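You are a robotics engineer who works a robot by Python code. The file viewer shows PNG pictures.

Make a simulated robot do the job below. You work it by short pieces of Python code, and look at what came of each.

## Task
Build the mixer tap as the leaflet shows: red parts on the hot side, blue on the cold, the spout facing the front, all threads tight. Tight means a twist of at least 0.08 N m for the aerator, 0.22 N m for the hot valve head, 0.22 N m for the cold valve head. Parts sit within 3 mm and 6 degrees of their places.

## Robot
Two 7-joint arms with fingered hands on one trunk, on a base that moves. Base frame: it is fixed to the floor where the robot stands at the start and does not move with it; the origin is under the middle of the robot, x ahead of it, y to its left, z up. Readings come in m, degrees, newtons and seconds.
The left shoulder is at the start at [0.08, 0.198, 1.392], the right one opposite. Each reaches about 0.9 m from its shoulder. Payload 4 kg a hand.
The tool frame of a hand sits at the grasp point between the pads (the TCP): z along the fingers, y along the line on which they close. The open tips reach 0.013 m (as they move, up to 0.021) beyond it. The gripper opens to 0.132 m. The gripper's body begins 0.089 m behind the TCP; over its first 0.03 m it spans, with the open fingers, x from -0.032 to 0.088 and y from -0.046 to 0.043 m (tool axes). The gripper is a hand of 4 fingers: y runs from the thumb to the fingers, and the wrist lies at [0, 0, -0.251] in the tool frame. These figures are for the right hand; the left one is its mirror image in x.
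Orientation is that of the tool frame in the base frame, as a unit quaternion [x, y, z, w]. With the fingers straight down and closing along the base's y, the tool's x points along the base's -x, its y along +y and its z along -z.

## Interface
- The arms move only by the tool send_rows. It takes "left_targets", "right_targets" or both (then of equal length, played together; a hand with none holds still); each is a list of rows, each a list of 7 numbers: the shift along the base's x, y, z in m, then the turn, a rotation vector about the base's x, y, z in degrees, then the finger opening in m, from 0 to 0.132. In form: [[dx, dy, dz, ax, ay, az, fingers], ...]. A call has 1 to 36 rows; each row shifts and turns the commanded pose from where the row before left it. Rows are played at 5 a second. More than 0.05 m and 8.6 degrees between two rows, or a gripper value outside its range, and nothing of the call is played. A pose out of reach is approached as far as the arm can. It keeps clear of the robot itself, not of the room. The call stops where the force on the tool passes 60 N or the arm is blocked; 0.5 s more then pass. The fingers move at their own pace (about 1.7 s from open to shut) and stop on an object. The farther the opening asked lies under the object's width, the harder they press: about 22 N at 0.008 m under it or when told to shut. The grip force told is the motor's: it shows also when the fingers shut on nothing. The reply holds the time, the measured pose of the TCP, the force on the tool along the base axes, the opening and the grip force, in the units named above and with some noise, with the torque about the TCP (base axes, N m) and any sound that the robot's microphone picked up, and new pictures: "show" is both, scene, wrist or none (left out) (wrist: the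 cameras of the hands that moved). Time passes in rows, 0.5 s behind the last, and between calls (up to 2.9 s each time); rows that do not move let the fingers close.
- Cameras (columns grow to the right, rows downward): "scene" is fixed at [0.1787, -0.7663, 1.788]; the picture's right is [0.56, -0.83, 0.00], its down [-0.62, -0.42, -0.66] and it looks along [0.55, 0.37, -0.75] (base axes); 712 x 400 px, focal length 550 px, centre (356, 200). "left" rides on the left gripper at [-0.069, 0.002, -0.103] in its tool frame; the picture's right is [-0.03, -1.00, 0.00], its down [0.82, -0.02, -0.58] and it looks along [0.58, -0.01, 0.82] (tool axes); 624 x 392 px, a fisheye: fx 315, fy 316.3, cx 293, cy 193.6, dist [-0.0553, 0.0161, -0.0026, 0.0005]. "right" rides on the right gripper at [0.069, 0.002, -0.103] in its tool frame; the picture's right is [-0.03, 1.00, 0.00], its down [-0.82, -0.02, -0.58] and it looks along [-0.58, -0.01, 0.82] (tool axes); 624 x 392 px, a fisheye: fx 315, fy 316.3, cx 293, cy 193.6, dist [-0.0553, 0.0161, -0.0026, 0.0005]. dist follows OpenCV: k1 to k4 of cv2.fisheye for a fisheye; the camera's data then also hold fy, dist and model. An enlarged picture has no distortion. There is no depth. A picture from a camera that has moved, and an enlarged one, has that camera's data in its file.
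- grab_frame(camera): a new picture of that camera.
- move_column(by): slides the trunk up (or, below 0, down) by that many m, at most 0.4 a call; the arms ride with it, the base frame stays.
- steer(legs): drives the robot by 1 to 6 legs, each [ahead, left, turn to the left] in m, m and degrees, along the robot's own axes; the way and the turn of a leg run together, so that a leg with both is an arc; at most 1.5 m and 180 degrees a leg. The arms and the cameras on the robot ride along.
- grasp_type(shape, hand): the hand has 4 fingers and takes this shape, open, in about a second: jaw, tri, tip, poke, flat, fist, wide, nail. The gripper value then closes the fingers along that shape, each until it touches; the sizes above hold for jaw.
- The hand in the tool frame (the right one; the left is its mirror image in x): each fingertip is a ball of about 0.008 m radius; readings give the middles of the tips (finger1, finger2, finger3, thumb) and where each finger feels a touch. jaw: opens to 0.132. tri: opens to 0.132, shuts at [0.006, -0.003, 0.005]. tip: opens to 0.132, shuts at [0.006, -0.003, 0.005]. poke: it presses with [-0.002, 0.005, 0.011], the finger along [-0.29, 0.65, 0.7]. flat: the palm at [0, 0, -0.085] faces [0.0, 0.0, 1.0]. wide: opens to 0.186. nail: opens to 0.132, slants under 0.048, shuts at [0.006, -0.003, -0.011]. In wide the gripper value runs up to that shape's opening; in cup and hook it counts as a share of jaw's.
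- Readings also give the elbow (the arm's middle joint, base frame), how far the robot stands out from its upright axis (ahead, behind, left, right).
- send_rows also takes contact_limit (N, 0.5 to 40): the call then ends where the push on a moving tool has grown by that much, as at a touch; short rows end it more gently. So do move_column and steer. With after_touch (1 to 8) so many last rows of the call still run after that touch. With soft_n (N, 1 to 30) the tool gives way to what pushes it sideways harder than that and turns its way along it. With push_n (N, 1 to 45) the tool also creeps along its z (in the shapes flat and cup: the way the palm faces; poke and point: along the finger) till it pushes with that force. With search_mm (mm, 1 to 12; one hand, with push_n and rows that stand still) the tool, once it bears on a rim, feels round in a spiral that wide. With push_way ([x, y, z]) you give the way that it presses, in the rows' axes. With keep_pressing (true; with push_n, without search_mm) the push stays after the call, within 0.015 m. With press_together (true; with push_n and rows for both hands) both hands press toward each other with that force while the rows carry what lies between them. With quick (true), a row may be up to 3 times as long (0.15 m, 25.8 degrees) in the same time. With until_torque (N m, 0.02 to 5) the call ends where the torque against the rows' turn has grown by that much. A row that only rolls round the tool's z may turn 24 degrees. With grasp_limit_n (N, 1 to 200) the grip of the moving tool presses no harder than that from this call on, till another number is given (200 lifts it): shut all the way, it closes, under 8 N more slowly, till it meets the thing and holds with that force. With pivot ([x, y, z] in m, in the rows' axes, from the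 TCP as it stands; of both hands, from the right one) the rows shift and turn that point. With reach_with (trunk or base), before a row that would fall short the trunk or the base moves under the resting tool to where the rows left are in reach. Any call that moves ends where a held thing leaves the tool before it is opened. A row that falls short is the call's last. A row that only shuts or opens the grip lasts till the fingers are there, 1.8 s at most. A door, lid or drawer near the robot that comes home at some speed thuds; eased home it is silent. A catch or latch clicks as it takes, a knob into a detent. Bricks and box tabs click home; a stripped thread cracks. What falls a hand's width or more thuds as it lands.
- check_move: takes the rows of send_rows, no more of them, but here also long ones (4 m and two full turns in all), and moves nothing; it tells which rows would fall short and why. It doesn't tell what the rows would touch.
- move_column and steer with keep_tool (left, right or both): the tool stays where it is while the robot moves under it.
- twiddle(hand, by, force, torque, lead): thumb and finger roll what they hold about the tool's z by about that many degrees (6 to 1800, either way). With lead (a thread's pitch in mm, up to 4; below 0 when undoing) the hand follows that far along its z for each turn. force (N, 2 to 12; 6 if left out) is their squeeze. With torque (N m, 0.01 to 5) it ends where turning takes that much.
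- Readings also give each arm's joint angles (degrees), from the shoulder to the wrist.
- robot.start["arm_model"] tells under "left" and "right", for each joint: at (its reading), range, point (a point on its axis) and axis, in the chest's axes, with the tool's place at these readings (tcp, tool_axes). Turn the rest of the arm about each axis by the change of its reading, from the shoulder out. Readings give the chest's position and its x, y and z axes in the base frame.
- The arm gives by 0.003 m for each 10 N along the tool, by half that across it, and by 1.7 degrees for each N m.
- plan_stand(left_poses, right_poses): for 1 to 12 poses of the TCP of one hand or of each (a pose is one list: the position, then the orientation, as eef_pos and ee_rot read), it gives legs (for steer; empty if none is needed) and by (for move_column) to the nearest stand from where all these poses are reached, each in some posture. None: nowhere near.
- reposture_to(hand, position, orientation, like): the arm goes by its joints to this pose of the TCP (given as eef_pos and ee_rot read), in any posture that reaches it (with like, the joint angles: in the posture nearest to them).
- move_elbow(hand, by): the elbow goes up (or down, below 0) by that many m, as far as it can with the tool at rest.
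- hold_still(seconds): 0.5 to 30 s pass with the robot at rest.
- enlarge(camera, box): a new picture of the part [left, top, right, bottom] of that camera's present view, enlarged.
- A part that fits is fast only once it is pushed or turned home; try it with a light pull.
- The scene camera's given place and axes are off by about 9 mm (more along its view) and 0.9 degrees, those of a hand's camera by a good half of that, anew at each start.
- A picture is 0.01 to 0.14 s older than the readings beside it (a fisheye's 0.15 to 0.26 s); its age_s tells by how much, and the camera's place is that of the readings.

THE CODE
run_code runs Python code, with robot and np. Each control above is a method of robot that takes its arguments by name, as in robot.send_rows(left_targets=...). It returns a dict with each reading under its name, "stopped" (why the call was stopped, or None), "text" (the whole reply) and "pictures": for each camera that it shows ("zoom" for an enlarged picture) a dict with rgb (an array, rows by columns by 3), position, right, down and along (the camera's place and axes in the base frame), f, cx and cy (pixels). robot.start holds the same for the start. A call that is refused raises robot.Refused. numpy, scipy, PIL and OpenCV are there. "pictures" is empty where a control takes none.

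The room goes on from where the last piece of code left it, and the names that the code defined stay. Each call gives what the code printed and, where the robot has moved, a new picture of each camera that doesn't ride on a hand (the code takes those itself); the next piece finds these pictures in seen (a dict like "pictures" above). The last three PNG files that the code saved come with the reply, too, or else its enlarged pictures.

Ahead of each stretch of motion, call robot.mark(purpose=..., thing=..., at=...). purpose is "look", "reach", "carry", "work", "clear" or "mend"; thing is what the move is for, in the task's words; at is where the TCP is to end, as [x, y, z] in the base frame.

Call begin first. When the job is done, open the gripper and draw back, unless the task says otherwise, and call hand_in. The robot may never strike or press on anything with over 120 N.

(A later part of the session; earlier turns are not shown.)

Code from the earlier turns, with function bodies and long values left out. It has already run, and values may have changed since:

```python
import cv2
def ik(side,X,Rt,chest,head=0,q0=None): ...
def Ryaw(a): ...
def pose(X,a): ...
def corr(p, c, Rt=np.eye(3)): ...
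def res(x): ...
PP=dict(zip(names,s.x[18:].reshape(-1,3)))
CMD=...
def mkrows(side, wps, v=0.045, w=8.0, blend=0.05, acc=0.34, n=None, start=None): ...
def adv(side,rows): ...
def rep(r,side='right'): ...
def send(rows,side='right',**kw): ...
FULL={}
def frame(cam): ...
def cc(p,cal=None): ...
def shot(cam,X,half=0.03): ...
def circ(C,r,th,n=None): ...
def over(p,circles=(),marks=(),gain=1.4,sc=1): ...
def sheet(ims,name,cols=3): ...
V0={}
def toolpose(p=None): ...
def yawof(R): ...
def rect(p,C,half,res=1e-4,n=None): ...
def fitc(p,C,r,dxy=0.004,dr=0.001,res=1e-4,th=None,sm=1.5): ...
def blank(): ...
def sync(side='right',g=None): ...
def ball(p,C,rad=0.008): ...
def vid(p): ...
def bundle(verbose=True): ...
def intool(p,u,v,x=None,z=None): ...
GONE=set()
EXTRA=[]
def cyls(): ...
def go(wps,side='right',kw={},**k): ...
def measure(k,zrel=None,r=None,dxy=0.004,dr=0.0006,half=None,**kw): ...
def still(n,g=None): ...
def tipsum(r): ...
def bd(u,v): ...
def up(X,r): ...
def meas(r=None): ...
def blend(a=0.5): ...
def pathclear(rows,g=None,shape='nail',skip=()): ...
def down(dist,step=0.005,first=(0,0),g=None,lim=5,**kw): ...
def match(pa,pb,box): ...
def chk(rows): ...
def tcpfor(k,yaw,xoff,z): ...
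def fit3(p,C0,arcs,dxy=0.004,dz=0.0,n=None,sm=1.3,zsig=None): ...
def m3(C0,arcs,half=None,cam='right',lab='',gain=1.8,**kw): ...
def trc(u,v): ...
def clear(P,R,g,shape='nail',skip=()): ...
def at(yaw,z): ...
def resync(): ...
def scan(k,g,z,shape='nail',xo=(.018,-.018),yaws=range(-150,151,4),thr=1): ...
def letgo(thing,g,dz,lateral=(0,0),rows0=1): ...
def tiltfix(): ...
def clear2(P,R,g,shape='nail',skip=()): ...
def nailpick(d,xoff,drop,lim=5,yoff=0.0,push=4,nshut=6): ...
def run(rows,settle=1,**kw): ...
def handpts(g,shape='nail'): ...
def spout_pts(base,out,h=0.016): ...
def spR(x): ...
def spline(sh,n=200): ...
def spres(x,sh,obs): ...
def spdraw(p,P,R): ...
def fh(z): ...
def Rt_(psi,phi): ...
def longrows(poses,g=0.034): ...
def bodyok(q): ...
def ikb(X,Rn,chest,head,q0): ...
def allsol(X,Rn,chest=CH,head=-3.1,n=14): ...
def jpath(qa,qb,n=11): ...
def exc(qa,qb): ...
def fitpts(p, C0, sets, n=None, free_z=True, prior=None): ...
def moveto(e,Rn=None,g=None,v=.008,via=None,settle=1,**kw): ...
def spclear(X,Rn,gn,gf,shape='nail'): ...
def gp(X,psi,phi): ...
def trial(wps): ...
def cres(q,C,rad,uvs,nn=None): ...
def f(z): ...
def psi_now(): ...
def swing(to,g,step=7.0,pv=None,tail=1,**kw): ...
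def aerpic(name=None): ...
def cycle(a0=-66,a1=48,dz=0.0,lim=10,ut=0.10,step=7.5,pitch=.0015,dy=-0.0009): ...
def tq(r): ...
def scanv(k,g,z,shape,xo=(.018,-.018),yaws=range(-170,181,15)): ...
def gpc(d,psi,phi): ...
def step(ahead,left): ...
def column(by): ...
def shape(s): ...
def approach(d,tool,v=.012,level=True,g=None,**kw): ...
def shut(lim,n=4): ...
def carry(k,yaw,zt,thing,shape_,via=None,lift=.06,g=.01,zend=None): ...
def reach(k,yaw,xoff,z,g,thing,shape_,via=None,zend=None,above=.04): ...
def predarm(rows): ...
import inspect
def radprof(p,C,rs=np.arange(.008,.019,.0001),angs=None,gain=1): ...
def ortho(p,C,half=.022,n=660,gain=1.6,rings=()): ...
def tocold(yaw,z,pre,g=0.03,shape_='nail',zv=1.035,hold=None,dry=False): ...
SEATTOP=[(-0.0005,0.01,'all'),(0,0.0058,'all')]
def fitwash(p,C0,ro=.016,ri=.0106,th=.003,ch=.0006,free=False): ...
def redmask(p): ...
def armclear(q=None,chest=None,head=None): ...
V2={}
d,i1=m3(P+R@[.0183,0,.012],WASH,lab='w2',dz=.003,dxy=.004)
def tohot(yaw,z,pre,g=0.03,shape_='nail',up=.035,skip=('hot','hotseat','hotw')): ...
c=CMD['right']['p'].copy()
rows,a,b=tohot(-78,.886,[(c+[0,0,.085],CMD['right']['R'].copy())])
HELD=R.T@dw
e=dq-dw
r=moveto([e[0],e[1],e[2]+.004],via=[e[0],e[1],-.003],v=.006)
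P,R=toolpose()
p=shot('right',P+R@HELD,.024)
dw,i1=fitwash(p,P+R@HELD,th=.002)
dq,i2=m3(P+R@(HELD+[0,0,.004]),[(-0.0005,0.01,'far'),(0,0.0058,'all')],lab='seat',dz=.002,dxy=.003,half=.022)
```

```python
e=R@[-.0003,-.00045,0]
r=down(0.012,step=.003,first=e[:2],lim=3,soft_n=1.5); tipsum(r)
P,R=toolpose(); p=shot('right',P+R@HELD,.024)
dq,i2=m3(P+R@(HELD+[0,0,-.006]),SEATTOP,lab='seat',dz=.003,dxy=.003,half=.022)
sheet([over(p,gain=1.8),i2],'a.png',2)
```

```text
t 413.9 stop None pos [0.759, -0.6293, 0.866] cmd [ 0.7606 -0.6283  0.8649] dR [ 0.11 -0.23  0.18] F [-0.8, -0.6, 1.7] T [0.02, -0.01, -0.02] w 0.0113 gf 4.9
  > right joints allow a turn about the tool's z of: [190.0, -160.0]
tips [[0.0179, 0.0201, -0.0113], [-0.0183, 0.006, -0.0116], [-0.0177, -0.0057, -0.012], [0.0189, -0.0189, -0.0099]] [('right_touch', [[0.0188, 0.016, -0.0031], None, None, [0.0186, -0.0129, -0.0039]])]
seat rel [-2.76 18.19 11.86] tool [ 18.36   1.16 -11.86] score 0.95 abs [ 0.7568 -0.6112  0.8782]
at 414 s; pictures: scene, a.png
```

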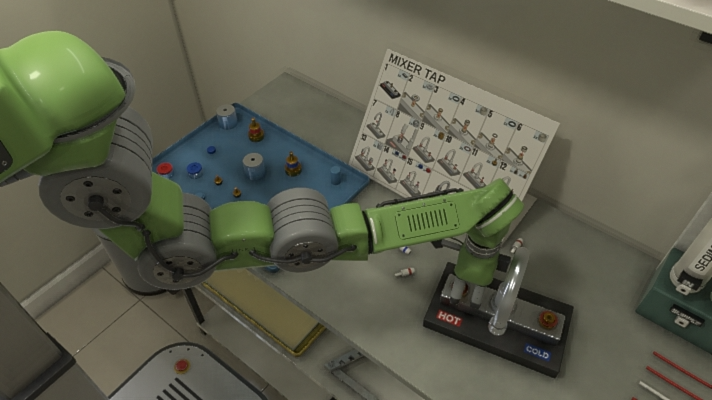

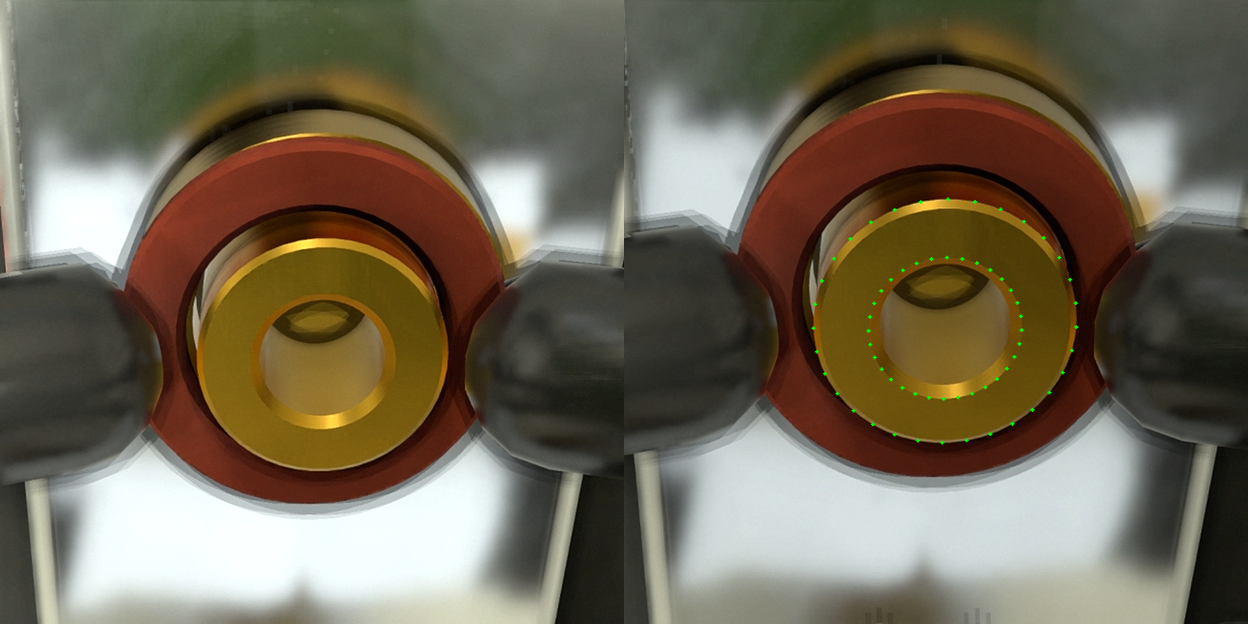

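```python
r=letgo('fibre washer (hot side)',0.043,0.04,rows0=4)
frame('right');P,R=toolpose()
dq,i1=m3(PP['hot']+[0,0,.008],SEATTOP,lab='seat',dz=.002,dxy=.004,half=.026)
EXTRA.append(('hotw',PP['hot']+[0,0,.002],.016))
for k in('j2','j1'): print(k,[(a,)+clear(tcpfor(k,a,.018,.822),Ryaw(a),.03,'tip',(k,)) for a in range(-110,31,10)])
# jumper dimensions from the stored close-up
p=V2['j2']; 
sheet([i1,over(p,circles=[(PP['j2'],.0095),(PP['j2']+[0,0,.0155],.003),(PP['j2']-[0,0,.006],.0095)],gain=1.6),cv2.resize(V0['scene','j2']['rgb'],None,fx=1.5,fy=1.5)[:,200:824] if ('scene','j2') in V0 else i1],'a.png',3)
```

```text
t 416.6 stop None pos [0.7585, -0.6287, 0.905] cmd [ 0.7593 -0.6293  0.9062] dR [ 0.02 -0.16  0.18] F [0.6, -0.2, 0.0] T [-0.01, 0.02, -0.02] w 0.0427 gf 0.0
  > right joints allow a turn about the tool's z of: [190.0, -170.0]
seat rel [ -1.92  18.55 -25.82] tool [18.55  1.9  25.82] score 1.05 abs [ 0.7581 -0.6092  0.8792]
j2 [(-110, 9.0, 'j1'), (-100, 4.1, 'sh1'), (-90, 0.5, 'sh1'), (-80, 0.7, 'sh1'), (-70, 4.4, 'sh1'), (-60, 3.0, 'j1'), (-50, 1.9, 'j1'), (-40, 5.1, 'j1'), (-30, 10.7, 'j1'), (-20, 15.4, 'kb'), (-10, 11.9, 'sh1'), (0, 5.2, 'sh1'), (10, 1.1, 'sh1'), (20, 0.2, 'sh1'), (30, 3.2, 'sh1')]
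j1 [(-110, -1.7, 'fpeg'), (-100, 2.4, 'fped'), (-90, 3.6, 'sh1'), (-80, -0.3, 'fped'), (-70, -5.7, 'fpeg'), (-60, -6.0, 'fpeg'), (-50, -6.2, 'sh1'), (-40, -8.9, 'sh1'), (-30, -6.8, 'sh1'), (-20, -0.7, 'sh1'), (-10, 6.2, 'sh1'), (0, 6.1, 'fped'), (10, 7.1, 'fped'), (20, 9.0, 'fped'), (30, 5.5, 'sh1')]
at 417 s; pictures: scene, a.png
```

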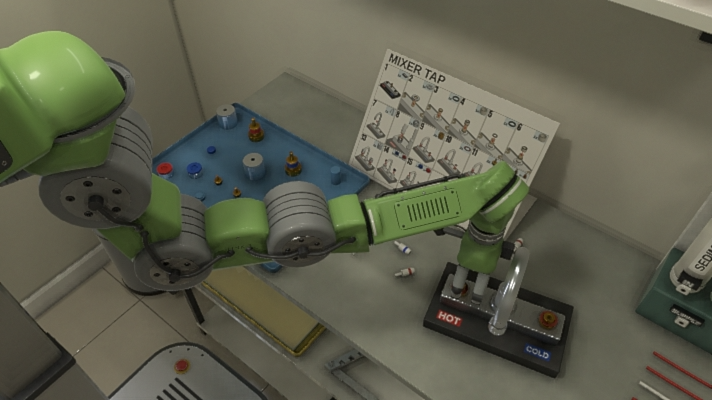

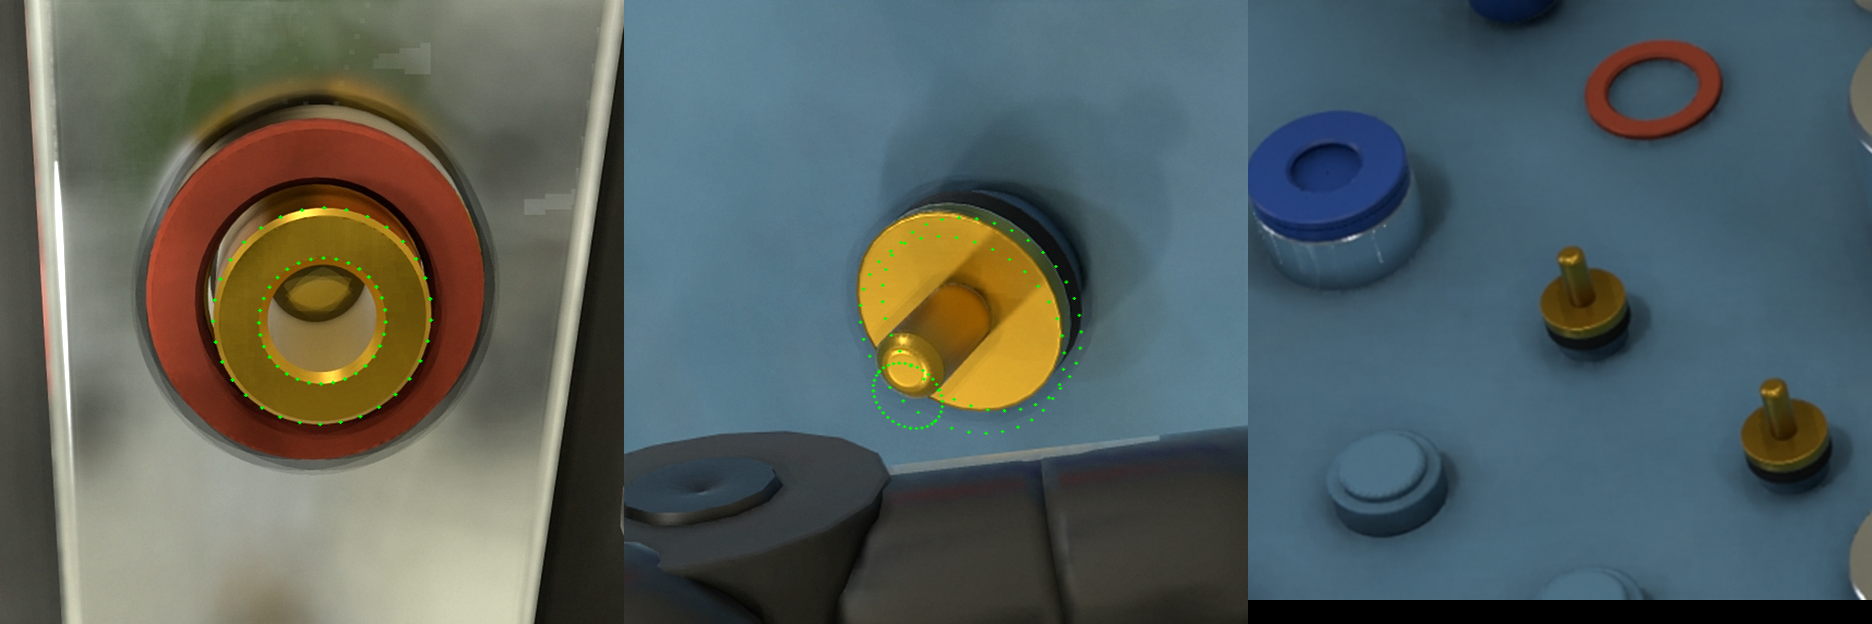

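```python
c=CMD['right']['p'].copy(); A=tcpfor('j2',-22,.018,.878)
robot.mark(purpose='reach',thing='jumper (hot side)',at=[float(A[0]),float(A[1]),0.822])
rows=mkrows('right',[(c+[0,.03,.03],Ryaw(-78),.043),(A+[0.01,-.15,.04],Ryaw(-25),.046),(A,Ryaw(-22))],blend=.05)
pc=pathclear(rows,None,'nail',skip=('hot',)); print(len(rows),min(pc),clear(A,Ryaw(-22),.132,'tip'))
if min(pc)[0]>6:
    r=run(rows,settle=0); r=shape('tip'); frame('right'); blend(); frame('scene')
    JUMP=[(0,.0093,'all')]
    d,i1=m3(PP['j2'],JUMP,lab='j2',dz=.004,dxy=.006,half=.022)
    z=robot.enlarge(camera='scene',box=[425,150,545,217])['pictures']['zoom']
    z2=robot.enlarge(camera='scene',box=[350,135,470,202])['pictures']['zoom']
    sheet([i1,over(FULL['right'],gain=1.6)],'a.png',2); sheet([over(z,gain=1.4,sc=1.3),over(z2,gain=1.4,sc=1.3)],'b.png',2)
```

```text
17 (26.3, 'spoutarch') (33.1, 'j1')
t 421.2 stop None pos [0.7519, 0.0114, 0.878] cmd [0.7517 0.0111 0.878 ] dR [-0.09  0.13 -0.01] F [0.1, 0.2, 0.5] T [0.01, -0.04, 0.0] w 0.0438 gf 0.0
  > right joints allow a turn about the tool's z of: [170.0, -190.0]
j2 rel [-19.52   7.81 -57.41] tool [21.07  0.03 57.39] score 1.06 abs [0.7329 0.0198 0.8212]
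Traceback (most recent call last):
  File "code155", line 11, in <module>
    sheet([i1,over(FULL['right'],gain=1.6)],'a.png',2); sheet([over(z,gain=1.4,sc=1.3),over(z2,gain=1.4,sc=1.3)],'b.png',2)
                                                               ~~~~^^^^^^^^^^^^^^^^^^^
  File "code13", line 23, in over
    im=(p['rgb'].astype(float)*gain).clip(0,255).astype('uint8').copy(); q=cc(p)
                                                                           ~~^^^
  File "code13", line 11, in cc
    def cc(p,cal=None): return corr(p,(cal or CAL)[p['cam']],p['Rc'])
                                                   ~^^^^^^^
KeyError: 'cam'
at 422 s; pictures: scene, a.png
```

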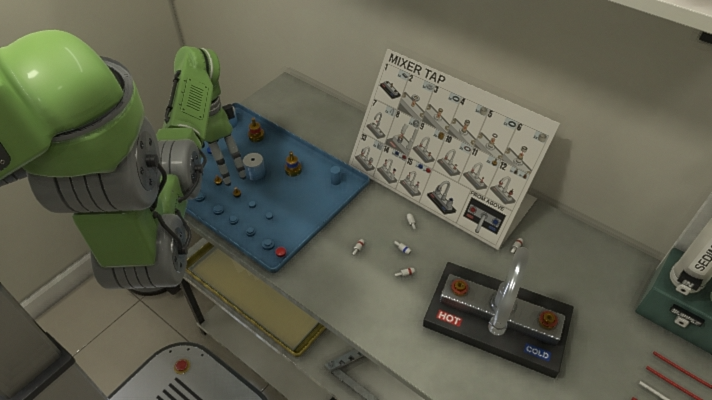

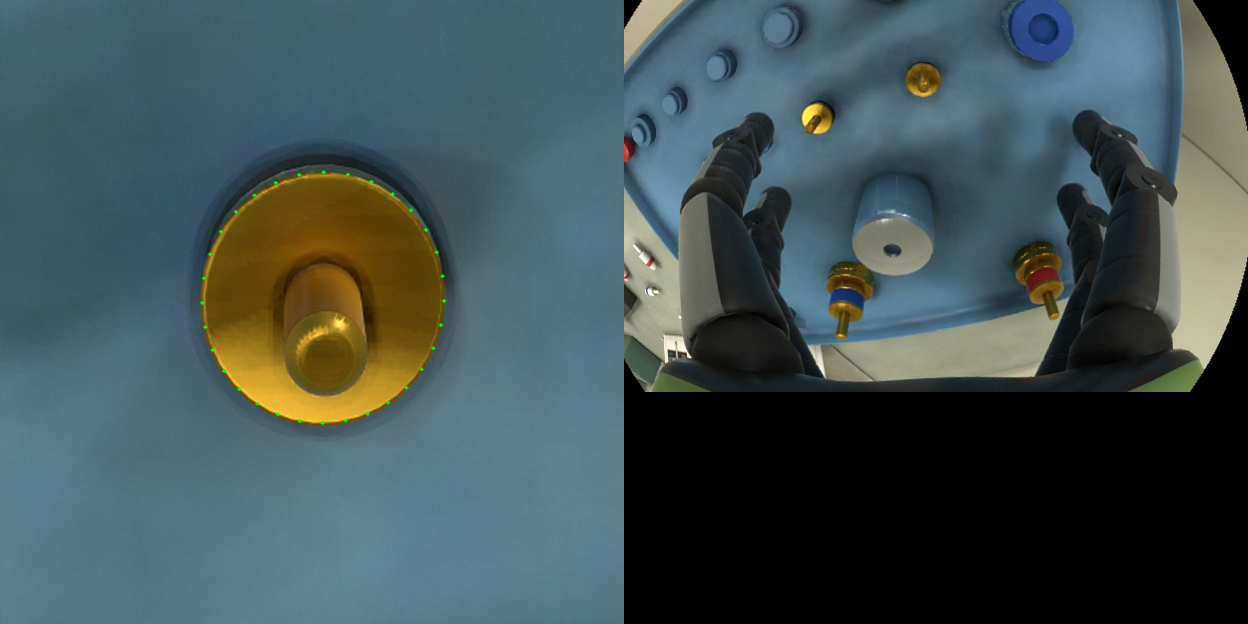

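```python
g_=lambda z:(z['rgb']*1.4).clip(0,255).astype('uint8')
za=robot.enlarge(camera='scene',box=[425,140,525,196])['pictures']['zoom']
sheet([cv2.resize(g_(z),None,fx=1.3,fy=1.3,interpolation=cv2.INTER_CUBIC) for z in(za,z2)],'b.png',2)
V2['hb2']=shot('right',np.r_[PP['hb'][:2],.84],.045); V2['hr2']=shot('right',np.r_[PP['hr'][:2],.84],.045); V2['j1']=shot('right',PP['j1'],.022); V2['sh1b']=shot('right',PP['sh1']-[0,0,.02],.045); V2['kb2']=shot('right',PP['kb'],.03)
sheet([over(V2[k],gain=1.6) for k in('hb2','hr2','j1')],'a.png',3)
```

```text
at 422 s; pictures: b.png, a.png
```

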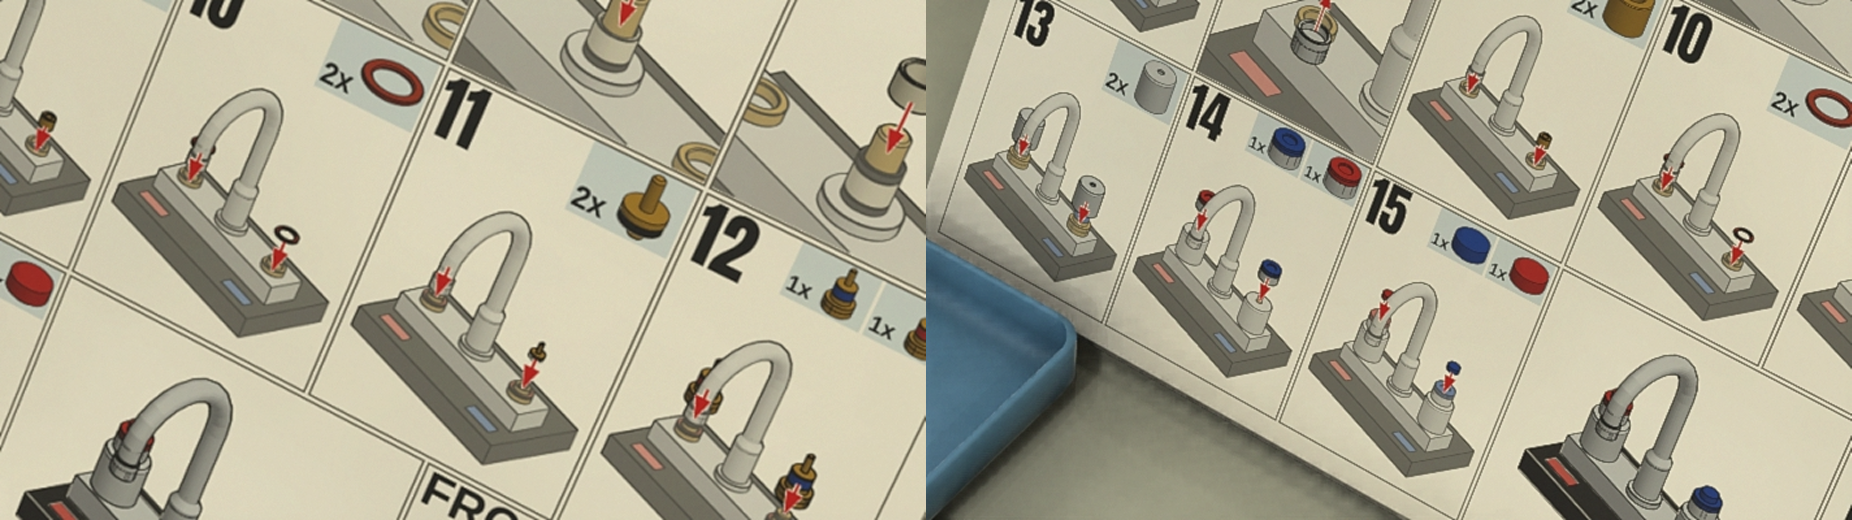

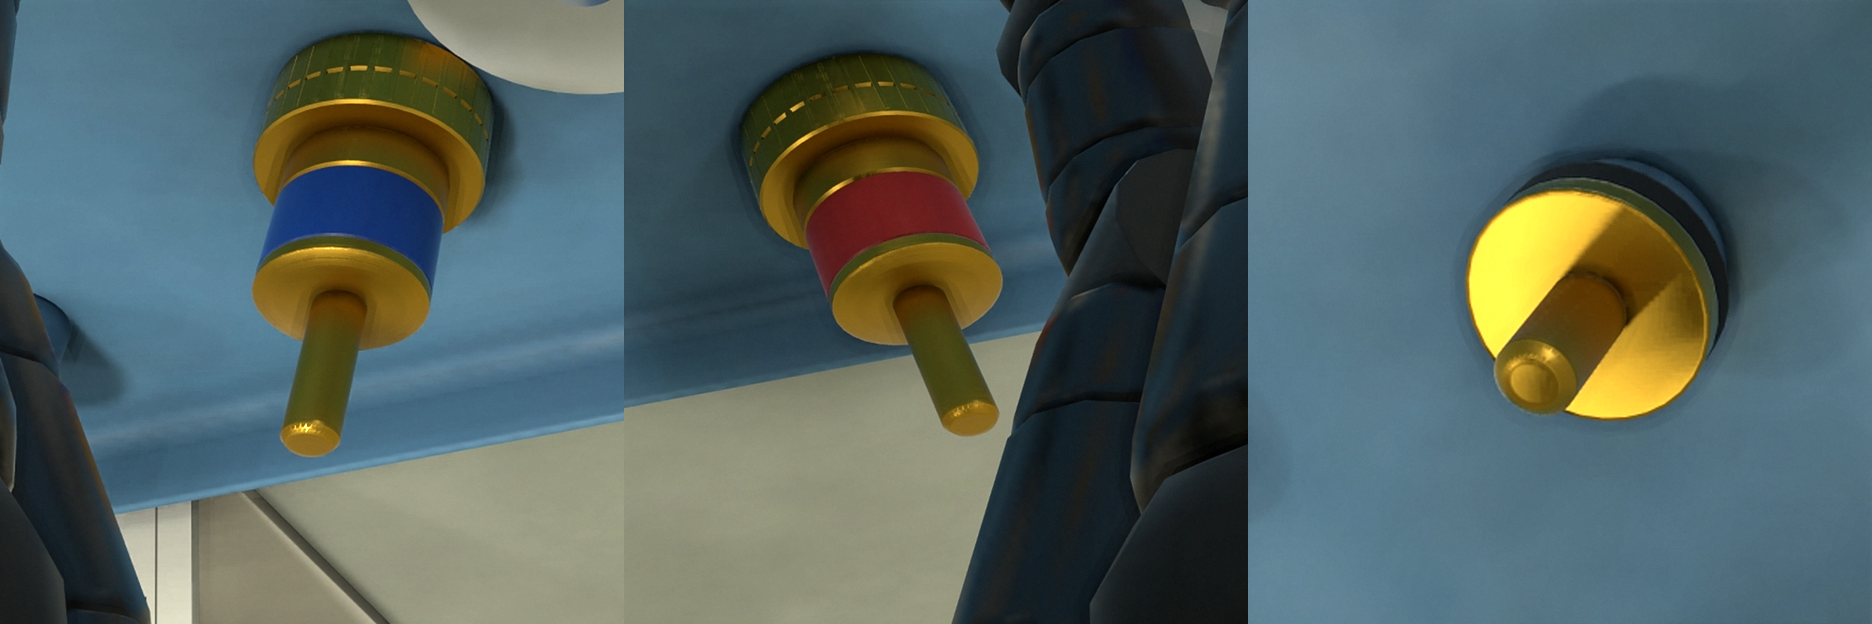

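```python
def isect(cams,Xs):
    A=np.zeros((3,3));b=np.zeros(3)
    for c_,X in zip(cams,Xs):
        u=(X-c_)/np.linalg.norm(X-c_); M=np.eye(3)-np.outer(u,u); A+=M;b+=M@c_
    return np.linalg.solve(A,b)
P,R=toolpose(); pa=V2['j2']; pb=shot('right',PP['j2'],.022)
Ca=fit3(pa,PP['j2']+[0,.002,0],JUMP,dz=.004,dxy=.005); Cb=fit3(pb,P+d,JUMP,dz=.002,dxy=.002); print(Ca[:2],Cb[:2])
print(isect([np.array(cc(pa)['position']),np.array(cc(pb)['position'])],[Ca[0],Cb[0]]))
pj=V2['j1']; C1=fit3(pj,PP['j1'],JUMP,dz=.004,dxy=.005)[0]; print(C1)
sheet([over(pj,circles=[(C1,.0093),(C1-[0,0,.003],.0095),(C1-[0,0,.007],.0095),(C1+[0,0,.015],.003)],gain=1.8,sc=1.4),over(pa,circles=[(Ca[0],.0093),(Ca[0]-[0,0,.003],.0095),(Ca[0]-[0,0,.007],.0095),(Ca[0]+[0,0,.015],.003)],gain=1.8,sc=1.4)],'a.png',2)
```

```text
(array([0.7352, 0.0212, 0.8221]), np.float64(1.0653293575342417)) (array([0.7329, 0.0198, 0.8213]), np.float64(1.0716747887340745))
[0.7339 0.0193 0.8175]
[ 0.7286 -0.0451  0.8199]
at 422 s; pictures: a.png
```

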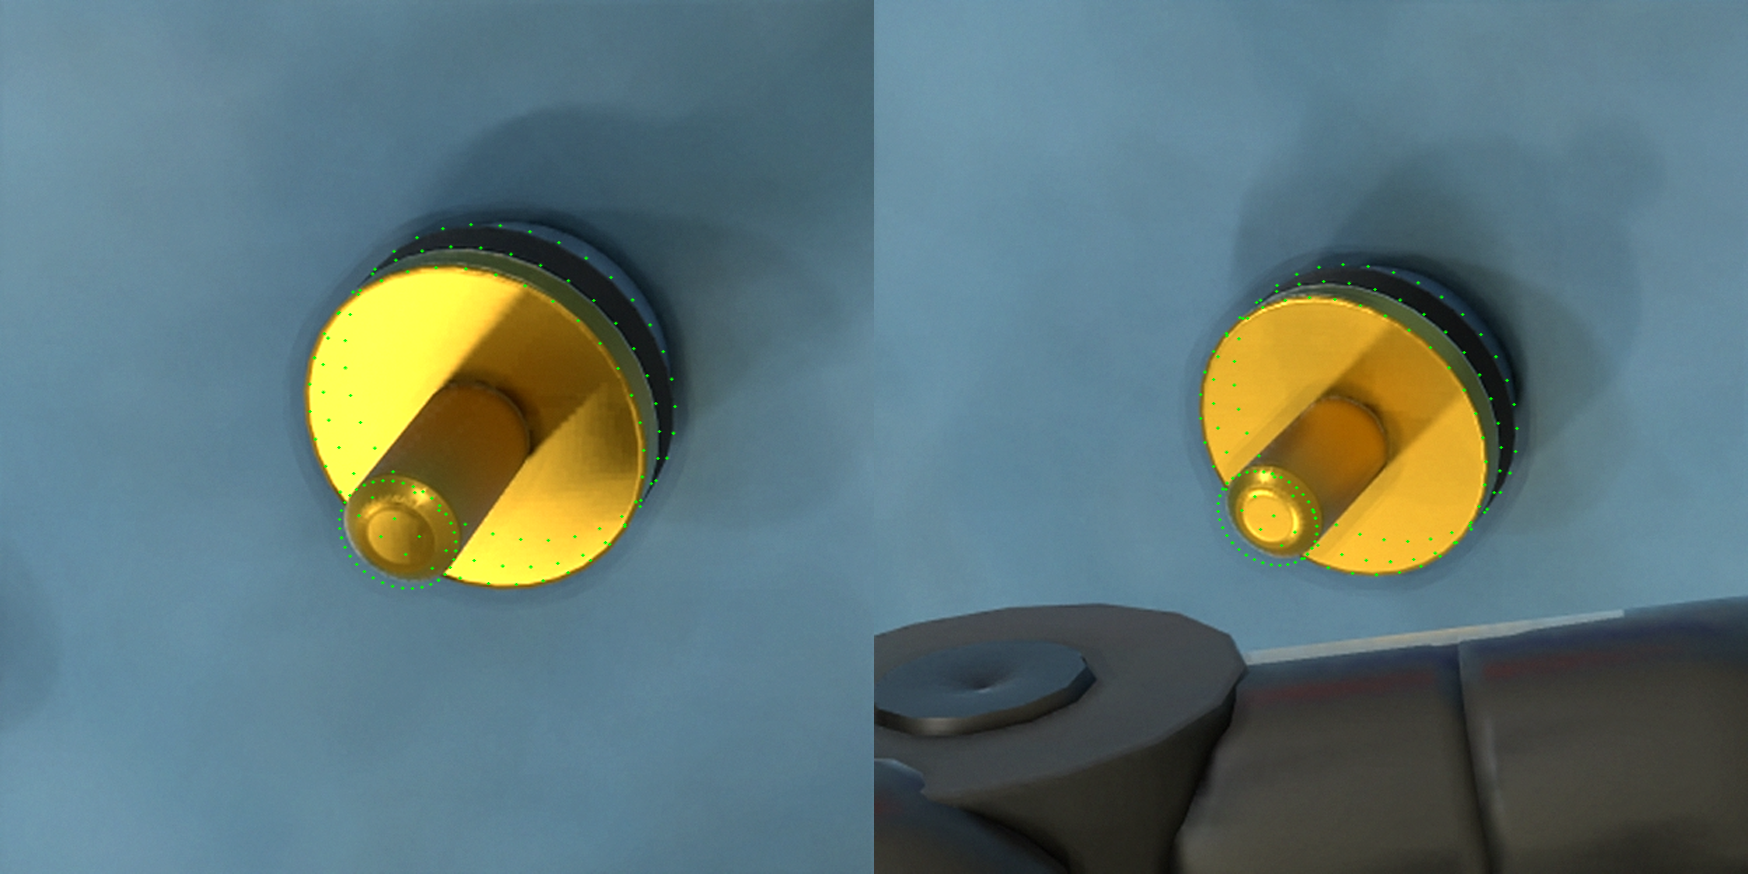

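```python
JUMP=[(0,.0095,'all')]
cam=np.array(cc(pb)['position']); Cj=cam+(Cb[0]-cam)*.0095/.0093; d=Cj-P; print(Cj)
R=CMD['right']['R']; e=d-R@[.0183,0,.021]; t=tiltfix()*.7
fr=np.array([.03,.06,.09,.13,.2,.27,.22,0,0]); fx=np.array([.2,.2,.2,.2,.2,0,0,0,0])
rows=[[float(e[0]*a),float(e[1]*a),float(e[2]*b),float(t[0]*a),float(t[1]*a),0,.031] for a,b in zip(fx,fr)]
r=send(rows); CMD['right']['R']=R; frame('right'); tipsum(r)
P,R=toolpose(); d,i1=m3(P+R@[.0183,0,.021],JUMP,lab='j2',dz=.003,dxy=.003,half=.02)
sheet([i1,over(FULL['right'],gain=1.6)],'a.png',2)
```

```text
[0.7337 0.0195 0.8177]
t 424.5 stop None pos [0.7504, 0.0127, 0.8358] cmd [0.7503 0.0122 0.8383] dR [-0.15  0.18 -0.01] F [0.6, -0.1, -1.6] T [-0.02, -0.01, 0.01] w 0.0312 gf 0.1
  > right joints allow a turn about the tool's z of: [170.0, -180.0]
tips [[0.0182, 0.0184, 0.0046], [-0.0172, 0.0196, 0.0048], [-0.0186, -0.0186, 0.004], [0.0194, -0.0227, 0.0041]] []
j2 rel [-16.98   6.49 -16.97] tool [18.19 -0.33 16.95] score 1.05 abs [0.7332 0.0192 0.8191]
at 424 s; pictures: scene, a.png
```

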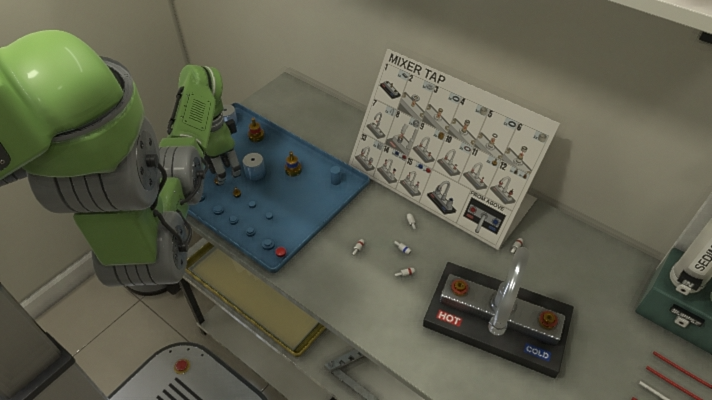

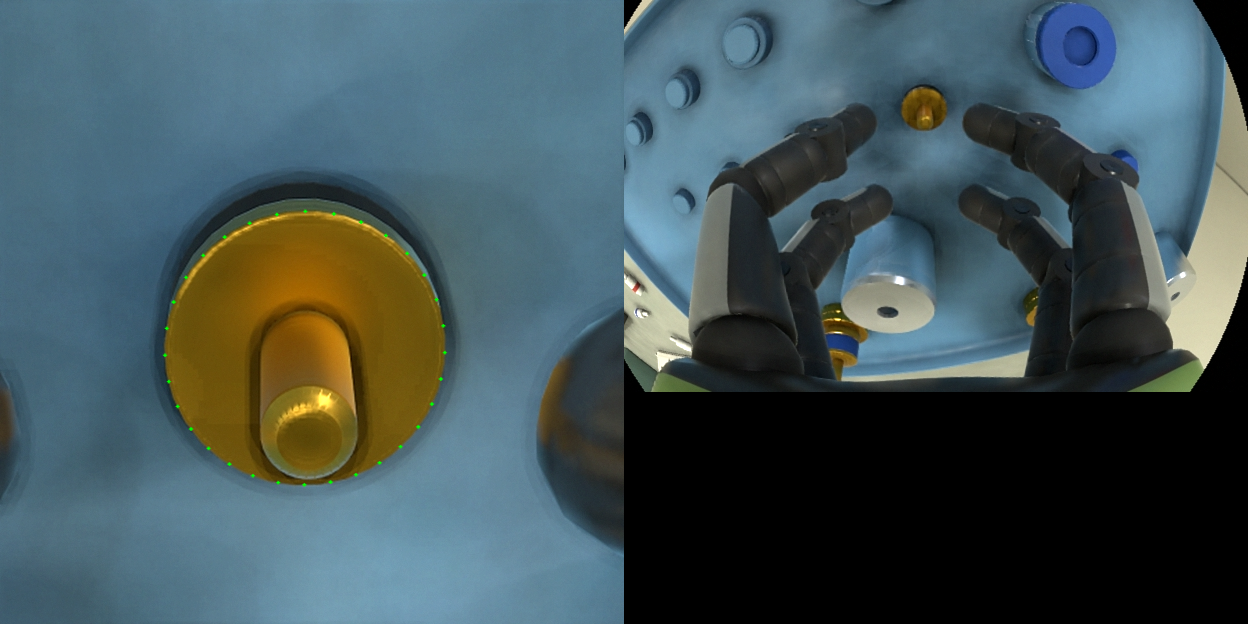

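```python
r=approach(d,[.0183,0,.0017],contact_limit=4)
r=shut(8,n=5)
P,R=toolpose(); dh,i1=m3(P+R@[.0183,0,.002],JUMP,lab='j2',dz=.003,dxy=.003,half=.02)
sheet([i1,over(FULL['right'],gain=1.6)],'a.png',2)
```

```text
t 425.5 stop None pos [0.7514, 0.012, 0.8218] cmd [0.7503 0.0119 0.8231] dR [-0.09  0.13 -0.01] F [0.2, 0.3, -0.5] T [0.01, 0.02, 0.01] w 0.0318 gf 0.0
  > right joints allow a turn about the tool's z of: [170.0, -180.0]
t 427.6 stop None pos [0.7512, 0.012, 0.8219] cmd [0.7503 0.0119 0.8231] dR [-0.09  0.13 -0.01] F [0.7, 0.4, 0.5] T [-0.01, -0.05, 0.01] w 0.0081 gf 8.5
  > right joints allow a turn about the tool's z of: [170.0, -180.0]
tips [[0.0181, 0.0154, 0.005], [-0.0183, 0.005, 0.0037], [-0.0181, -0.0049, 0.0053], [0.0193, -0.0134, 0.0049]] [('right_touch', [[0.0186, 0.0103, 0.0048], None, None, [0.0194, -0.0081, 0.0057]])]
j2 rel [-17.11   7.95  -2.27] tool [18.85  0.97  2.24] score 0.78 abs [0.7332 0.0212 0.8203]
at 428 s; pictures: scene, a.png
```

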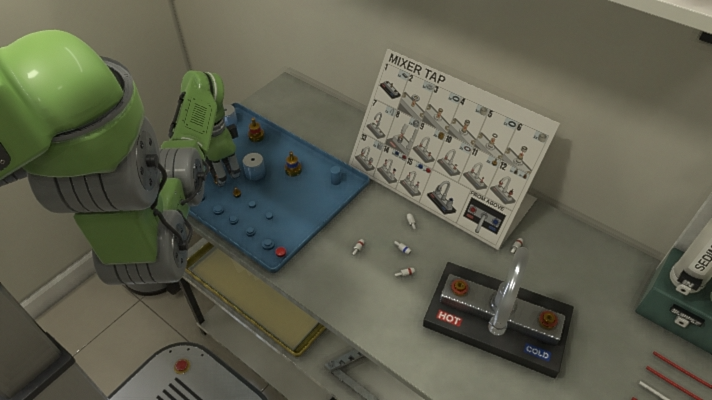

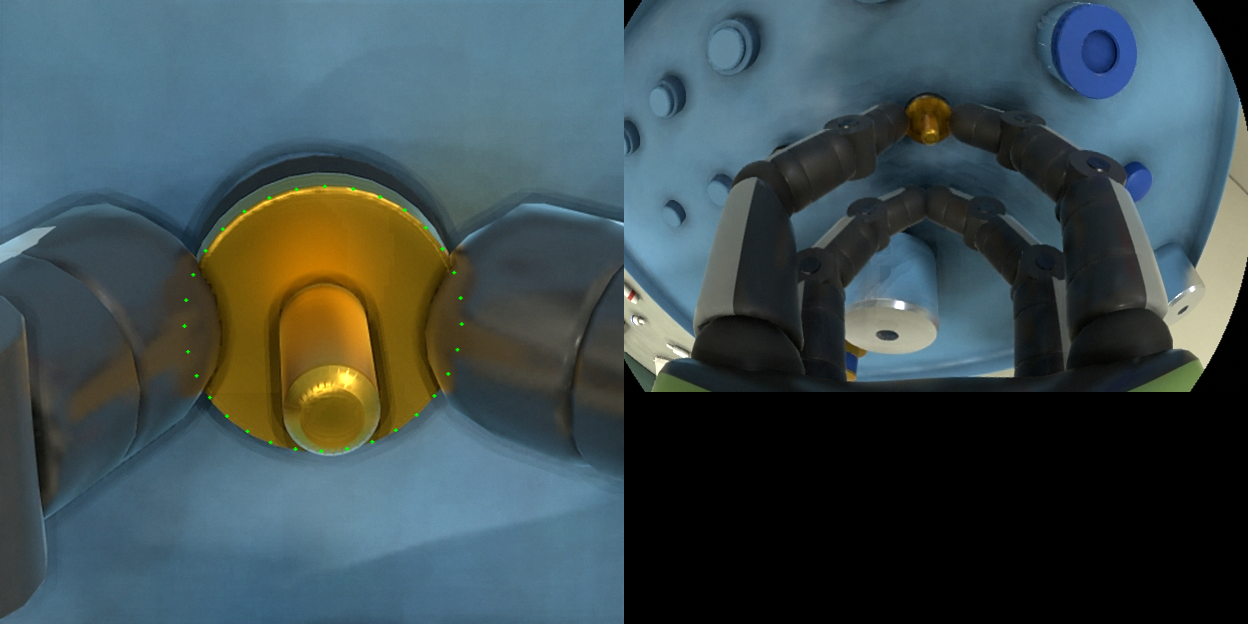

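```python
GONE.add('j2'); HELD=R.T@dh; EXTRA.append(('jp2',np.r_[PP['j2'][:2],.812],.009))
A=np.r_[PP['hot'][:2],.889]-Ryaw(-78)@HELD*[1,1,0]; robot.mark(purpose='carry',thing='jumper (hot side)',at=[float(x) for x in A])
c=CMD['right']['p'].copy(); R0=CMD['right']['R'].copy()
pre=[[0,0,.004,0,0,0,0],[0,0,.008,0,0,0,0]]
st=dict(p=c+[0,0,.012],R=R0,g=0.)
A[2]=.922
rows=pre+mkrows('right',[(c+[0,0,.10],R0),(A+[0,.12,.02],Ryaw(-78)),(A,)],start=st,blend=.05)
pc=pathclear(rows,.02,'tip',skip=('hot','jp2')); print(len(rows),min(pc),min(predarm(rows)[0]))
if min(pc)[0]>6:
    r=run(rows); tipsum(r)
    P,R=toolpose(); dh,i1=m3(P+R@HELD,JUMP,lab='held',dz=.002,dxy=.002,half=.02)
    dq,i2=m3(PP['hot']+[0,0,.008],[(-0.0005,0.01,'near'),(0,0.0058,'all')],lab='seat',dz=.002,dxy=.004,half=.026)
    print((dq-dh)*1e3); sheet([i1,i2],'a.png',2)
```

```text
20 (15.6, 'spoutarch') 86
t 432.9 stop None pos [0.7602, -0.6296, 0.9202] cmd [ 0.7602 -0.6294  0.922 ] dR [-0.07  0.09  0.02] F [0.3, -0.4, 0.6] T [0.0, 0.02, 0.01] w 0.0081 gf 8.2
  > right joints allow a turn about the tool's z of: [170.0, -190.0]
tips [[0.0181, 0.0154, 0.005], [-0.0183, 0.005, 0.0037], [-0.0181, -0.0049, 0.0053], [0.0193, -0.0134, 0.0049]] [('right_touch', [[0.0182, 0.0094, 0.0054], None, None, [0.019, -0.0077, 0.005]])]
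held rel [ 4.18 18.43 -2.24] tool [18.87  0.98  2.2 ] score 0.77 abs [ 0.7643 -0.6116  0.9181]
seat rel [ -3.35  20.43 -40.64] tool [19.65 -6.82 40.59] score 0.88 abs [ 0.7568 -0.6096  0.8797]
[ -7.5223   2.0071 -38.3962]
at 433 s; pictures: scene, a.png
```

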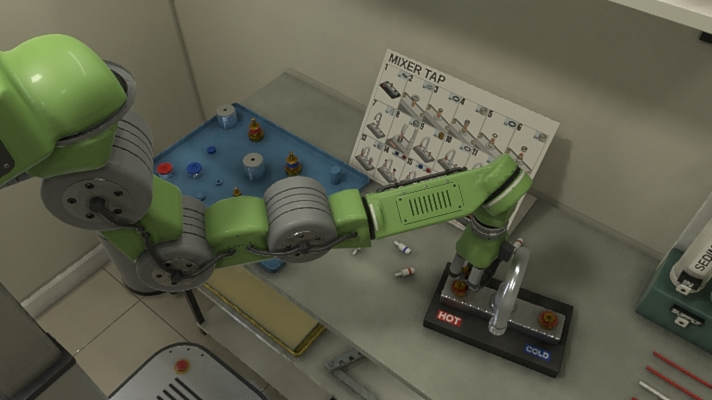

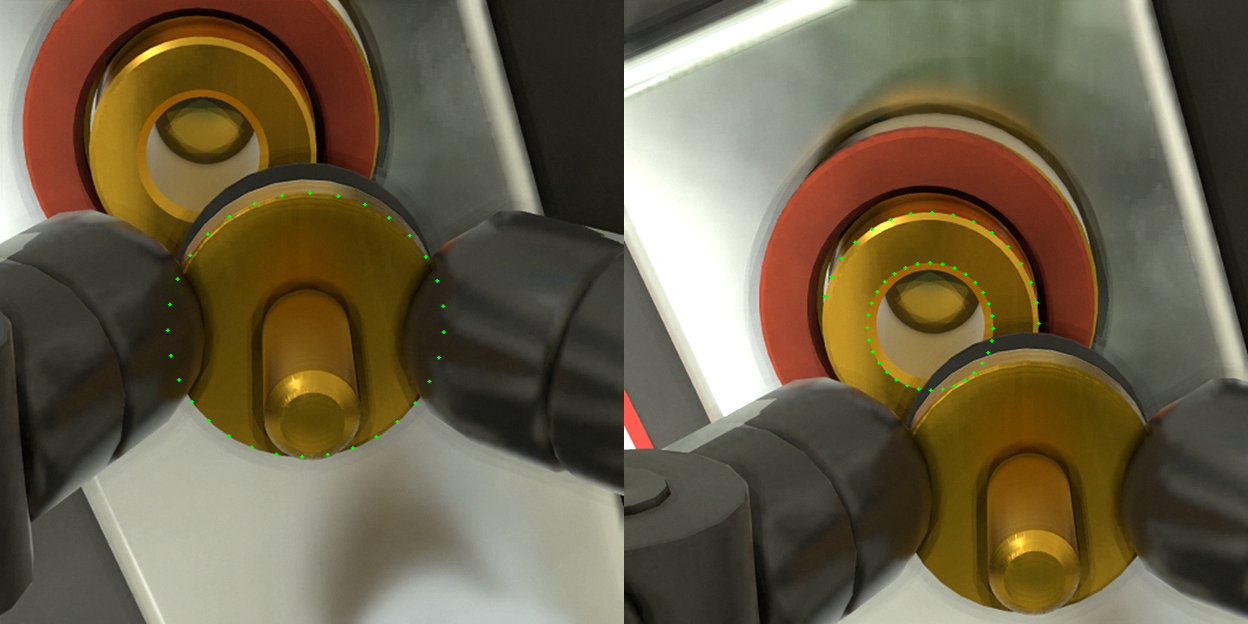

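```python
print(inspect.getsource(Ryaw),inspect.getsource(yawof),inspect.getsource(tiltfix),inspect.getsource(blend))
R0=np.diag([-1.,1,-1]); print(yawof(CMD['right']['R']),yawof(toolpose()[1]))
import types,dis
used=set()
def names(co):
    for i in dis.get_instructions(co):
        if i.opname=='LOAD_GLOBAL': used.add(i.argval)
    for k in co.co_consts:
        if isinstance(k,types.CodeType): names(k)
for k,v in list(globals().items()):
    if isinstance(v,types.FunctionType) and v.__globals__ is globals(): names(v.__code__)
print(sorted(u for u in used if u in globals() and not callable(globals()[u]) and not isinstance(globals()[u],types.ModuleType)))
blank()
```

```text
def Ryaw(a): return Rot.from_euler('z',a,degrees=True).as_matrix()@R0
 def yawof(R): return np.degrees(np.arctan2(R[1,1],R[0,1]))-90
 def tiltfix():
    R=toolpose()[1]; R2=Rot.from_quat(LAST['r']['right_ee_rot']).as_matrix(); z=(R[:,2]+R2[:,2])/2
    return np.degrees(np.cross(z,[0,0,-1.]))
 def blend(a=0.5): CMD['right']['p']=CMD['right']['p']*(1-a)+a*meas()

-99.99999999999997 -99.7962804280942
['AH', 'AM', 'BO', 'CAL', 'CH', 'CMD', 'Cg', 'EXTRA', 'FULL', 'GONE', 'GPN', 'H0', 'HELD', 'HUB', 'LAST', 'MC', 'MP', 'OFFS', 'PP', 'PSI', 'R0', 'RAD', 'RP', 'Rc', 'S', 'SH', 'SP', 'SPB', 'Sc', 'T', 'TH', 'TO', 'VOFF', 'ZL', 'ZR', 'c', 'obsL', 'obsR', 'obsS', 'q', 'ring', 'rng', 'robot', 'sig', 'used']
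at 433 s; pictures: z.png
```

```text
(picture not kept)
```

```python
HELD=R.T@dh; e=dq-dh; Cs=P+dq
ww,_=m3(Cs-[0,0,.006],[(0,.016,'near')],lab='washer',dz=.0003,dxy=.002,half=.026); woff=ww-dq; print(woff)
r=moveto([e[0],e[1],e[2]+.0165],via=[e[0],e[1],-.008],v=.008)
P,R=toolpose(); dh,i1=m3(P+R@HELD,JUMP,lab='held',dz=.001,dxy=.002,half=.02)
dq,i2=m3(P+dh-[0,0,.0165],[(-0.0005,0.01,'near',100),(-.006,0.016,'near',150)],lab='seat',dz=.001,dxy=.003,half=.026)
print((dq-dh)*1e3); sheet([i1,i2],'a.png',2)
```

```text
washer rel [ -3.5   20.76 -45.51] tool [19.95 -7.04 45.46] score 1.03 abs [ 0.7567 -0.6093  0.8748]
[-0.0002  0.0003 -0.0049]
t 434.3 stop None pos [0.7527, -0.6289, 0.8979] cmd [ 0.7527 -0.6276  0.8992] dR [0.   0.   0.02] F [-0.5, -0.8, 0.6] T [0.0, 0.03, 0.03] w 0.0081 gf 8.5
  > right joints allow a turn about the tool's z of: [170.0, -190.0]
held rel [ 4.18 18.41 -2.32] tool [18.86  0.97  2.3 ] score 0.85 abs [ 0.7577 -0.6073  0.8975]
seat rel [  4.39  18.27 -19.1 ] tool [18.76  1.19 19.09] score 0.79 abs [ 0.7579 -0.6074  0.8808]
[  0.2112  -0.1472 -16.7883]
at 434 s; pictures: scene, a.png
```

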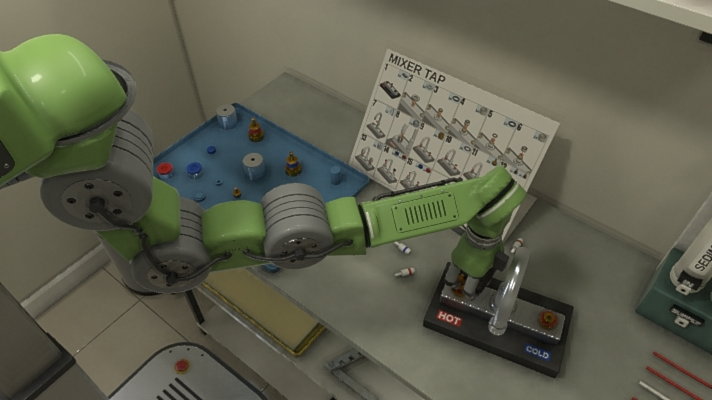

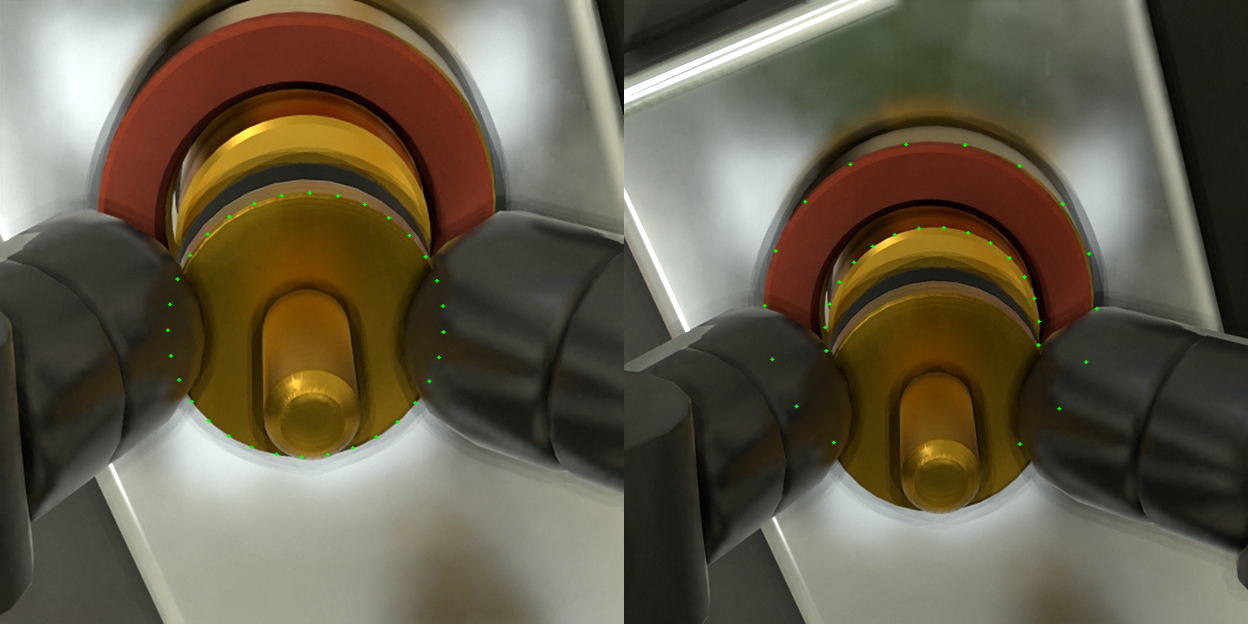

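```python
z0=meas()[2]
r=down(0.0125,step=.003,lim=3,soft_n=1.5); tipsum(r); print('travel',z0-meas()[2])
P,R=toolpose(); dh,i1=m3(P+R@HELD,JUMP,lab='held',dz=.002,dxy=.002,half=.02)
dq,i2=m3(P+dh-[0,0,.007],[(-0.0005,0.01,'near',70),(-.006,0.016,'near',90)],lab='seat',dz=.003,dxy=.003,half=.026)
print((dq-dh)*1e3); sheet([i1,i2],'a.png',2)
```

```text
t 435.7 stop None pos [0.7522, -0.6281, 0.8863] cmd [ 0.7527 -0.6276  0.8867] dR [-0.07  0.09  0.02] F [-0.6, -1.1, 1.3] T [0.06, -0.04, -0.03] w 0.0081 gf 8.0
  > right joints allow a turn about the tool's z of: [170.0, -190.0]
tips [[0.0181, 0.0154, 0.005], [-0.0183, 0.005, 0.0037], [-0.0181, -0.0049, 0.0053], [0.0193, -0.0134, 0.0049]] [('right_touch', [[0.0178, 0.0098, 0.0054], None, None, [0.019, -0.0079, 0.0046]])]
travel 0.012094123285850022
held rel [ 4.11 18.31 -1.91] tool [18.75  0.92  1.89] score 0.68 abs [ 0.7577 -0.608   0.8854]
seat rel [  4.76  18.94 -13.35] tool [19.49  1.45 13.33] score 0.78 abs [ 0.7583 -0.6074  0.8739]
[  0.6502   0.6295 -11.445 ]
at 436 s; pictures: scene, a.png
```

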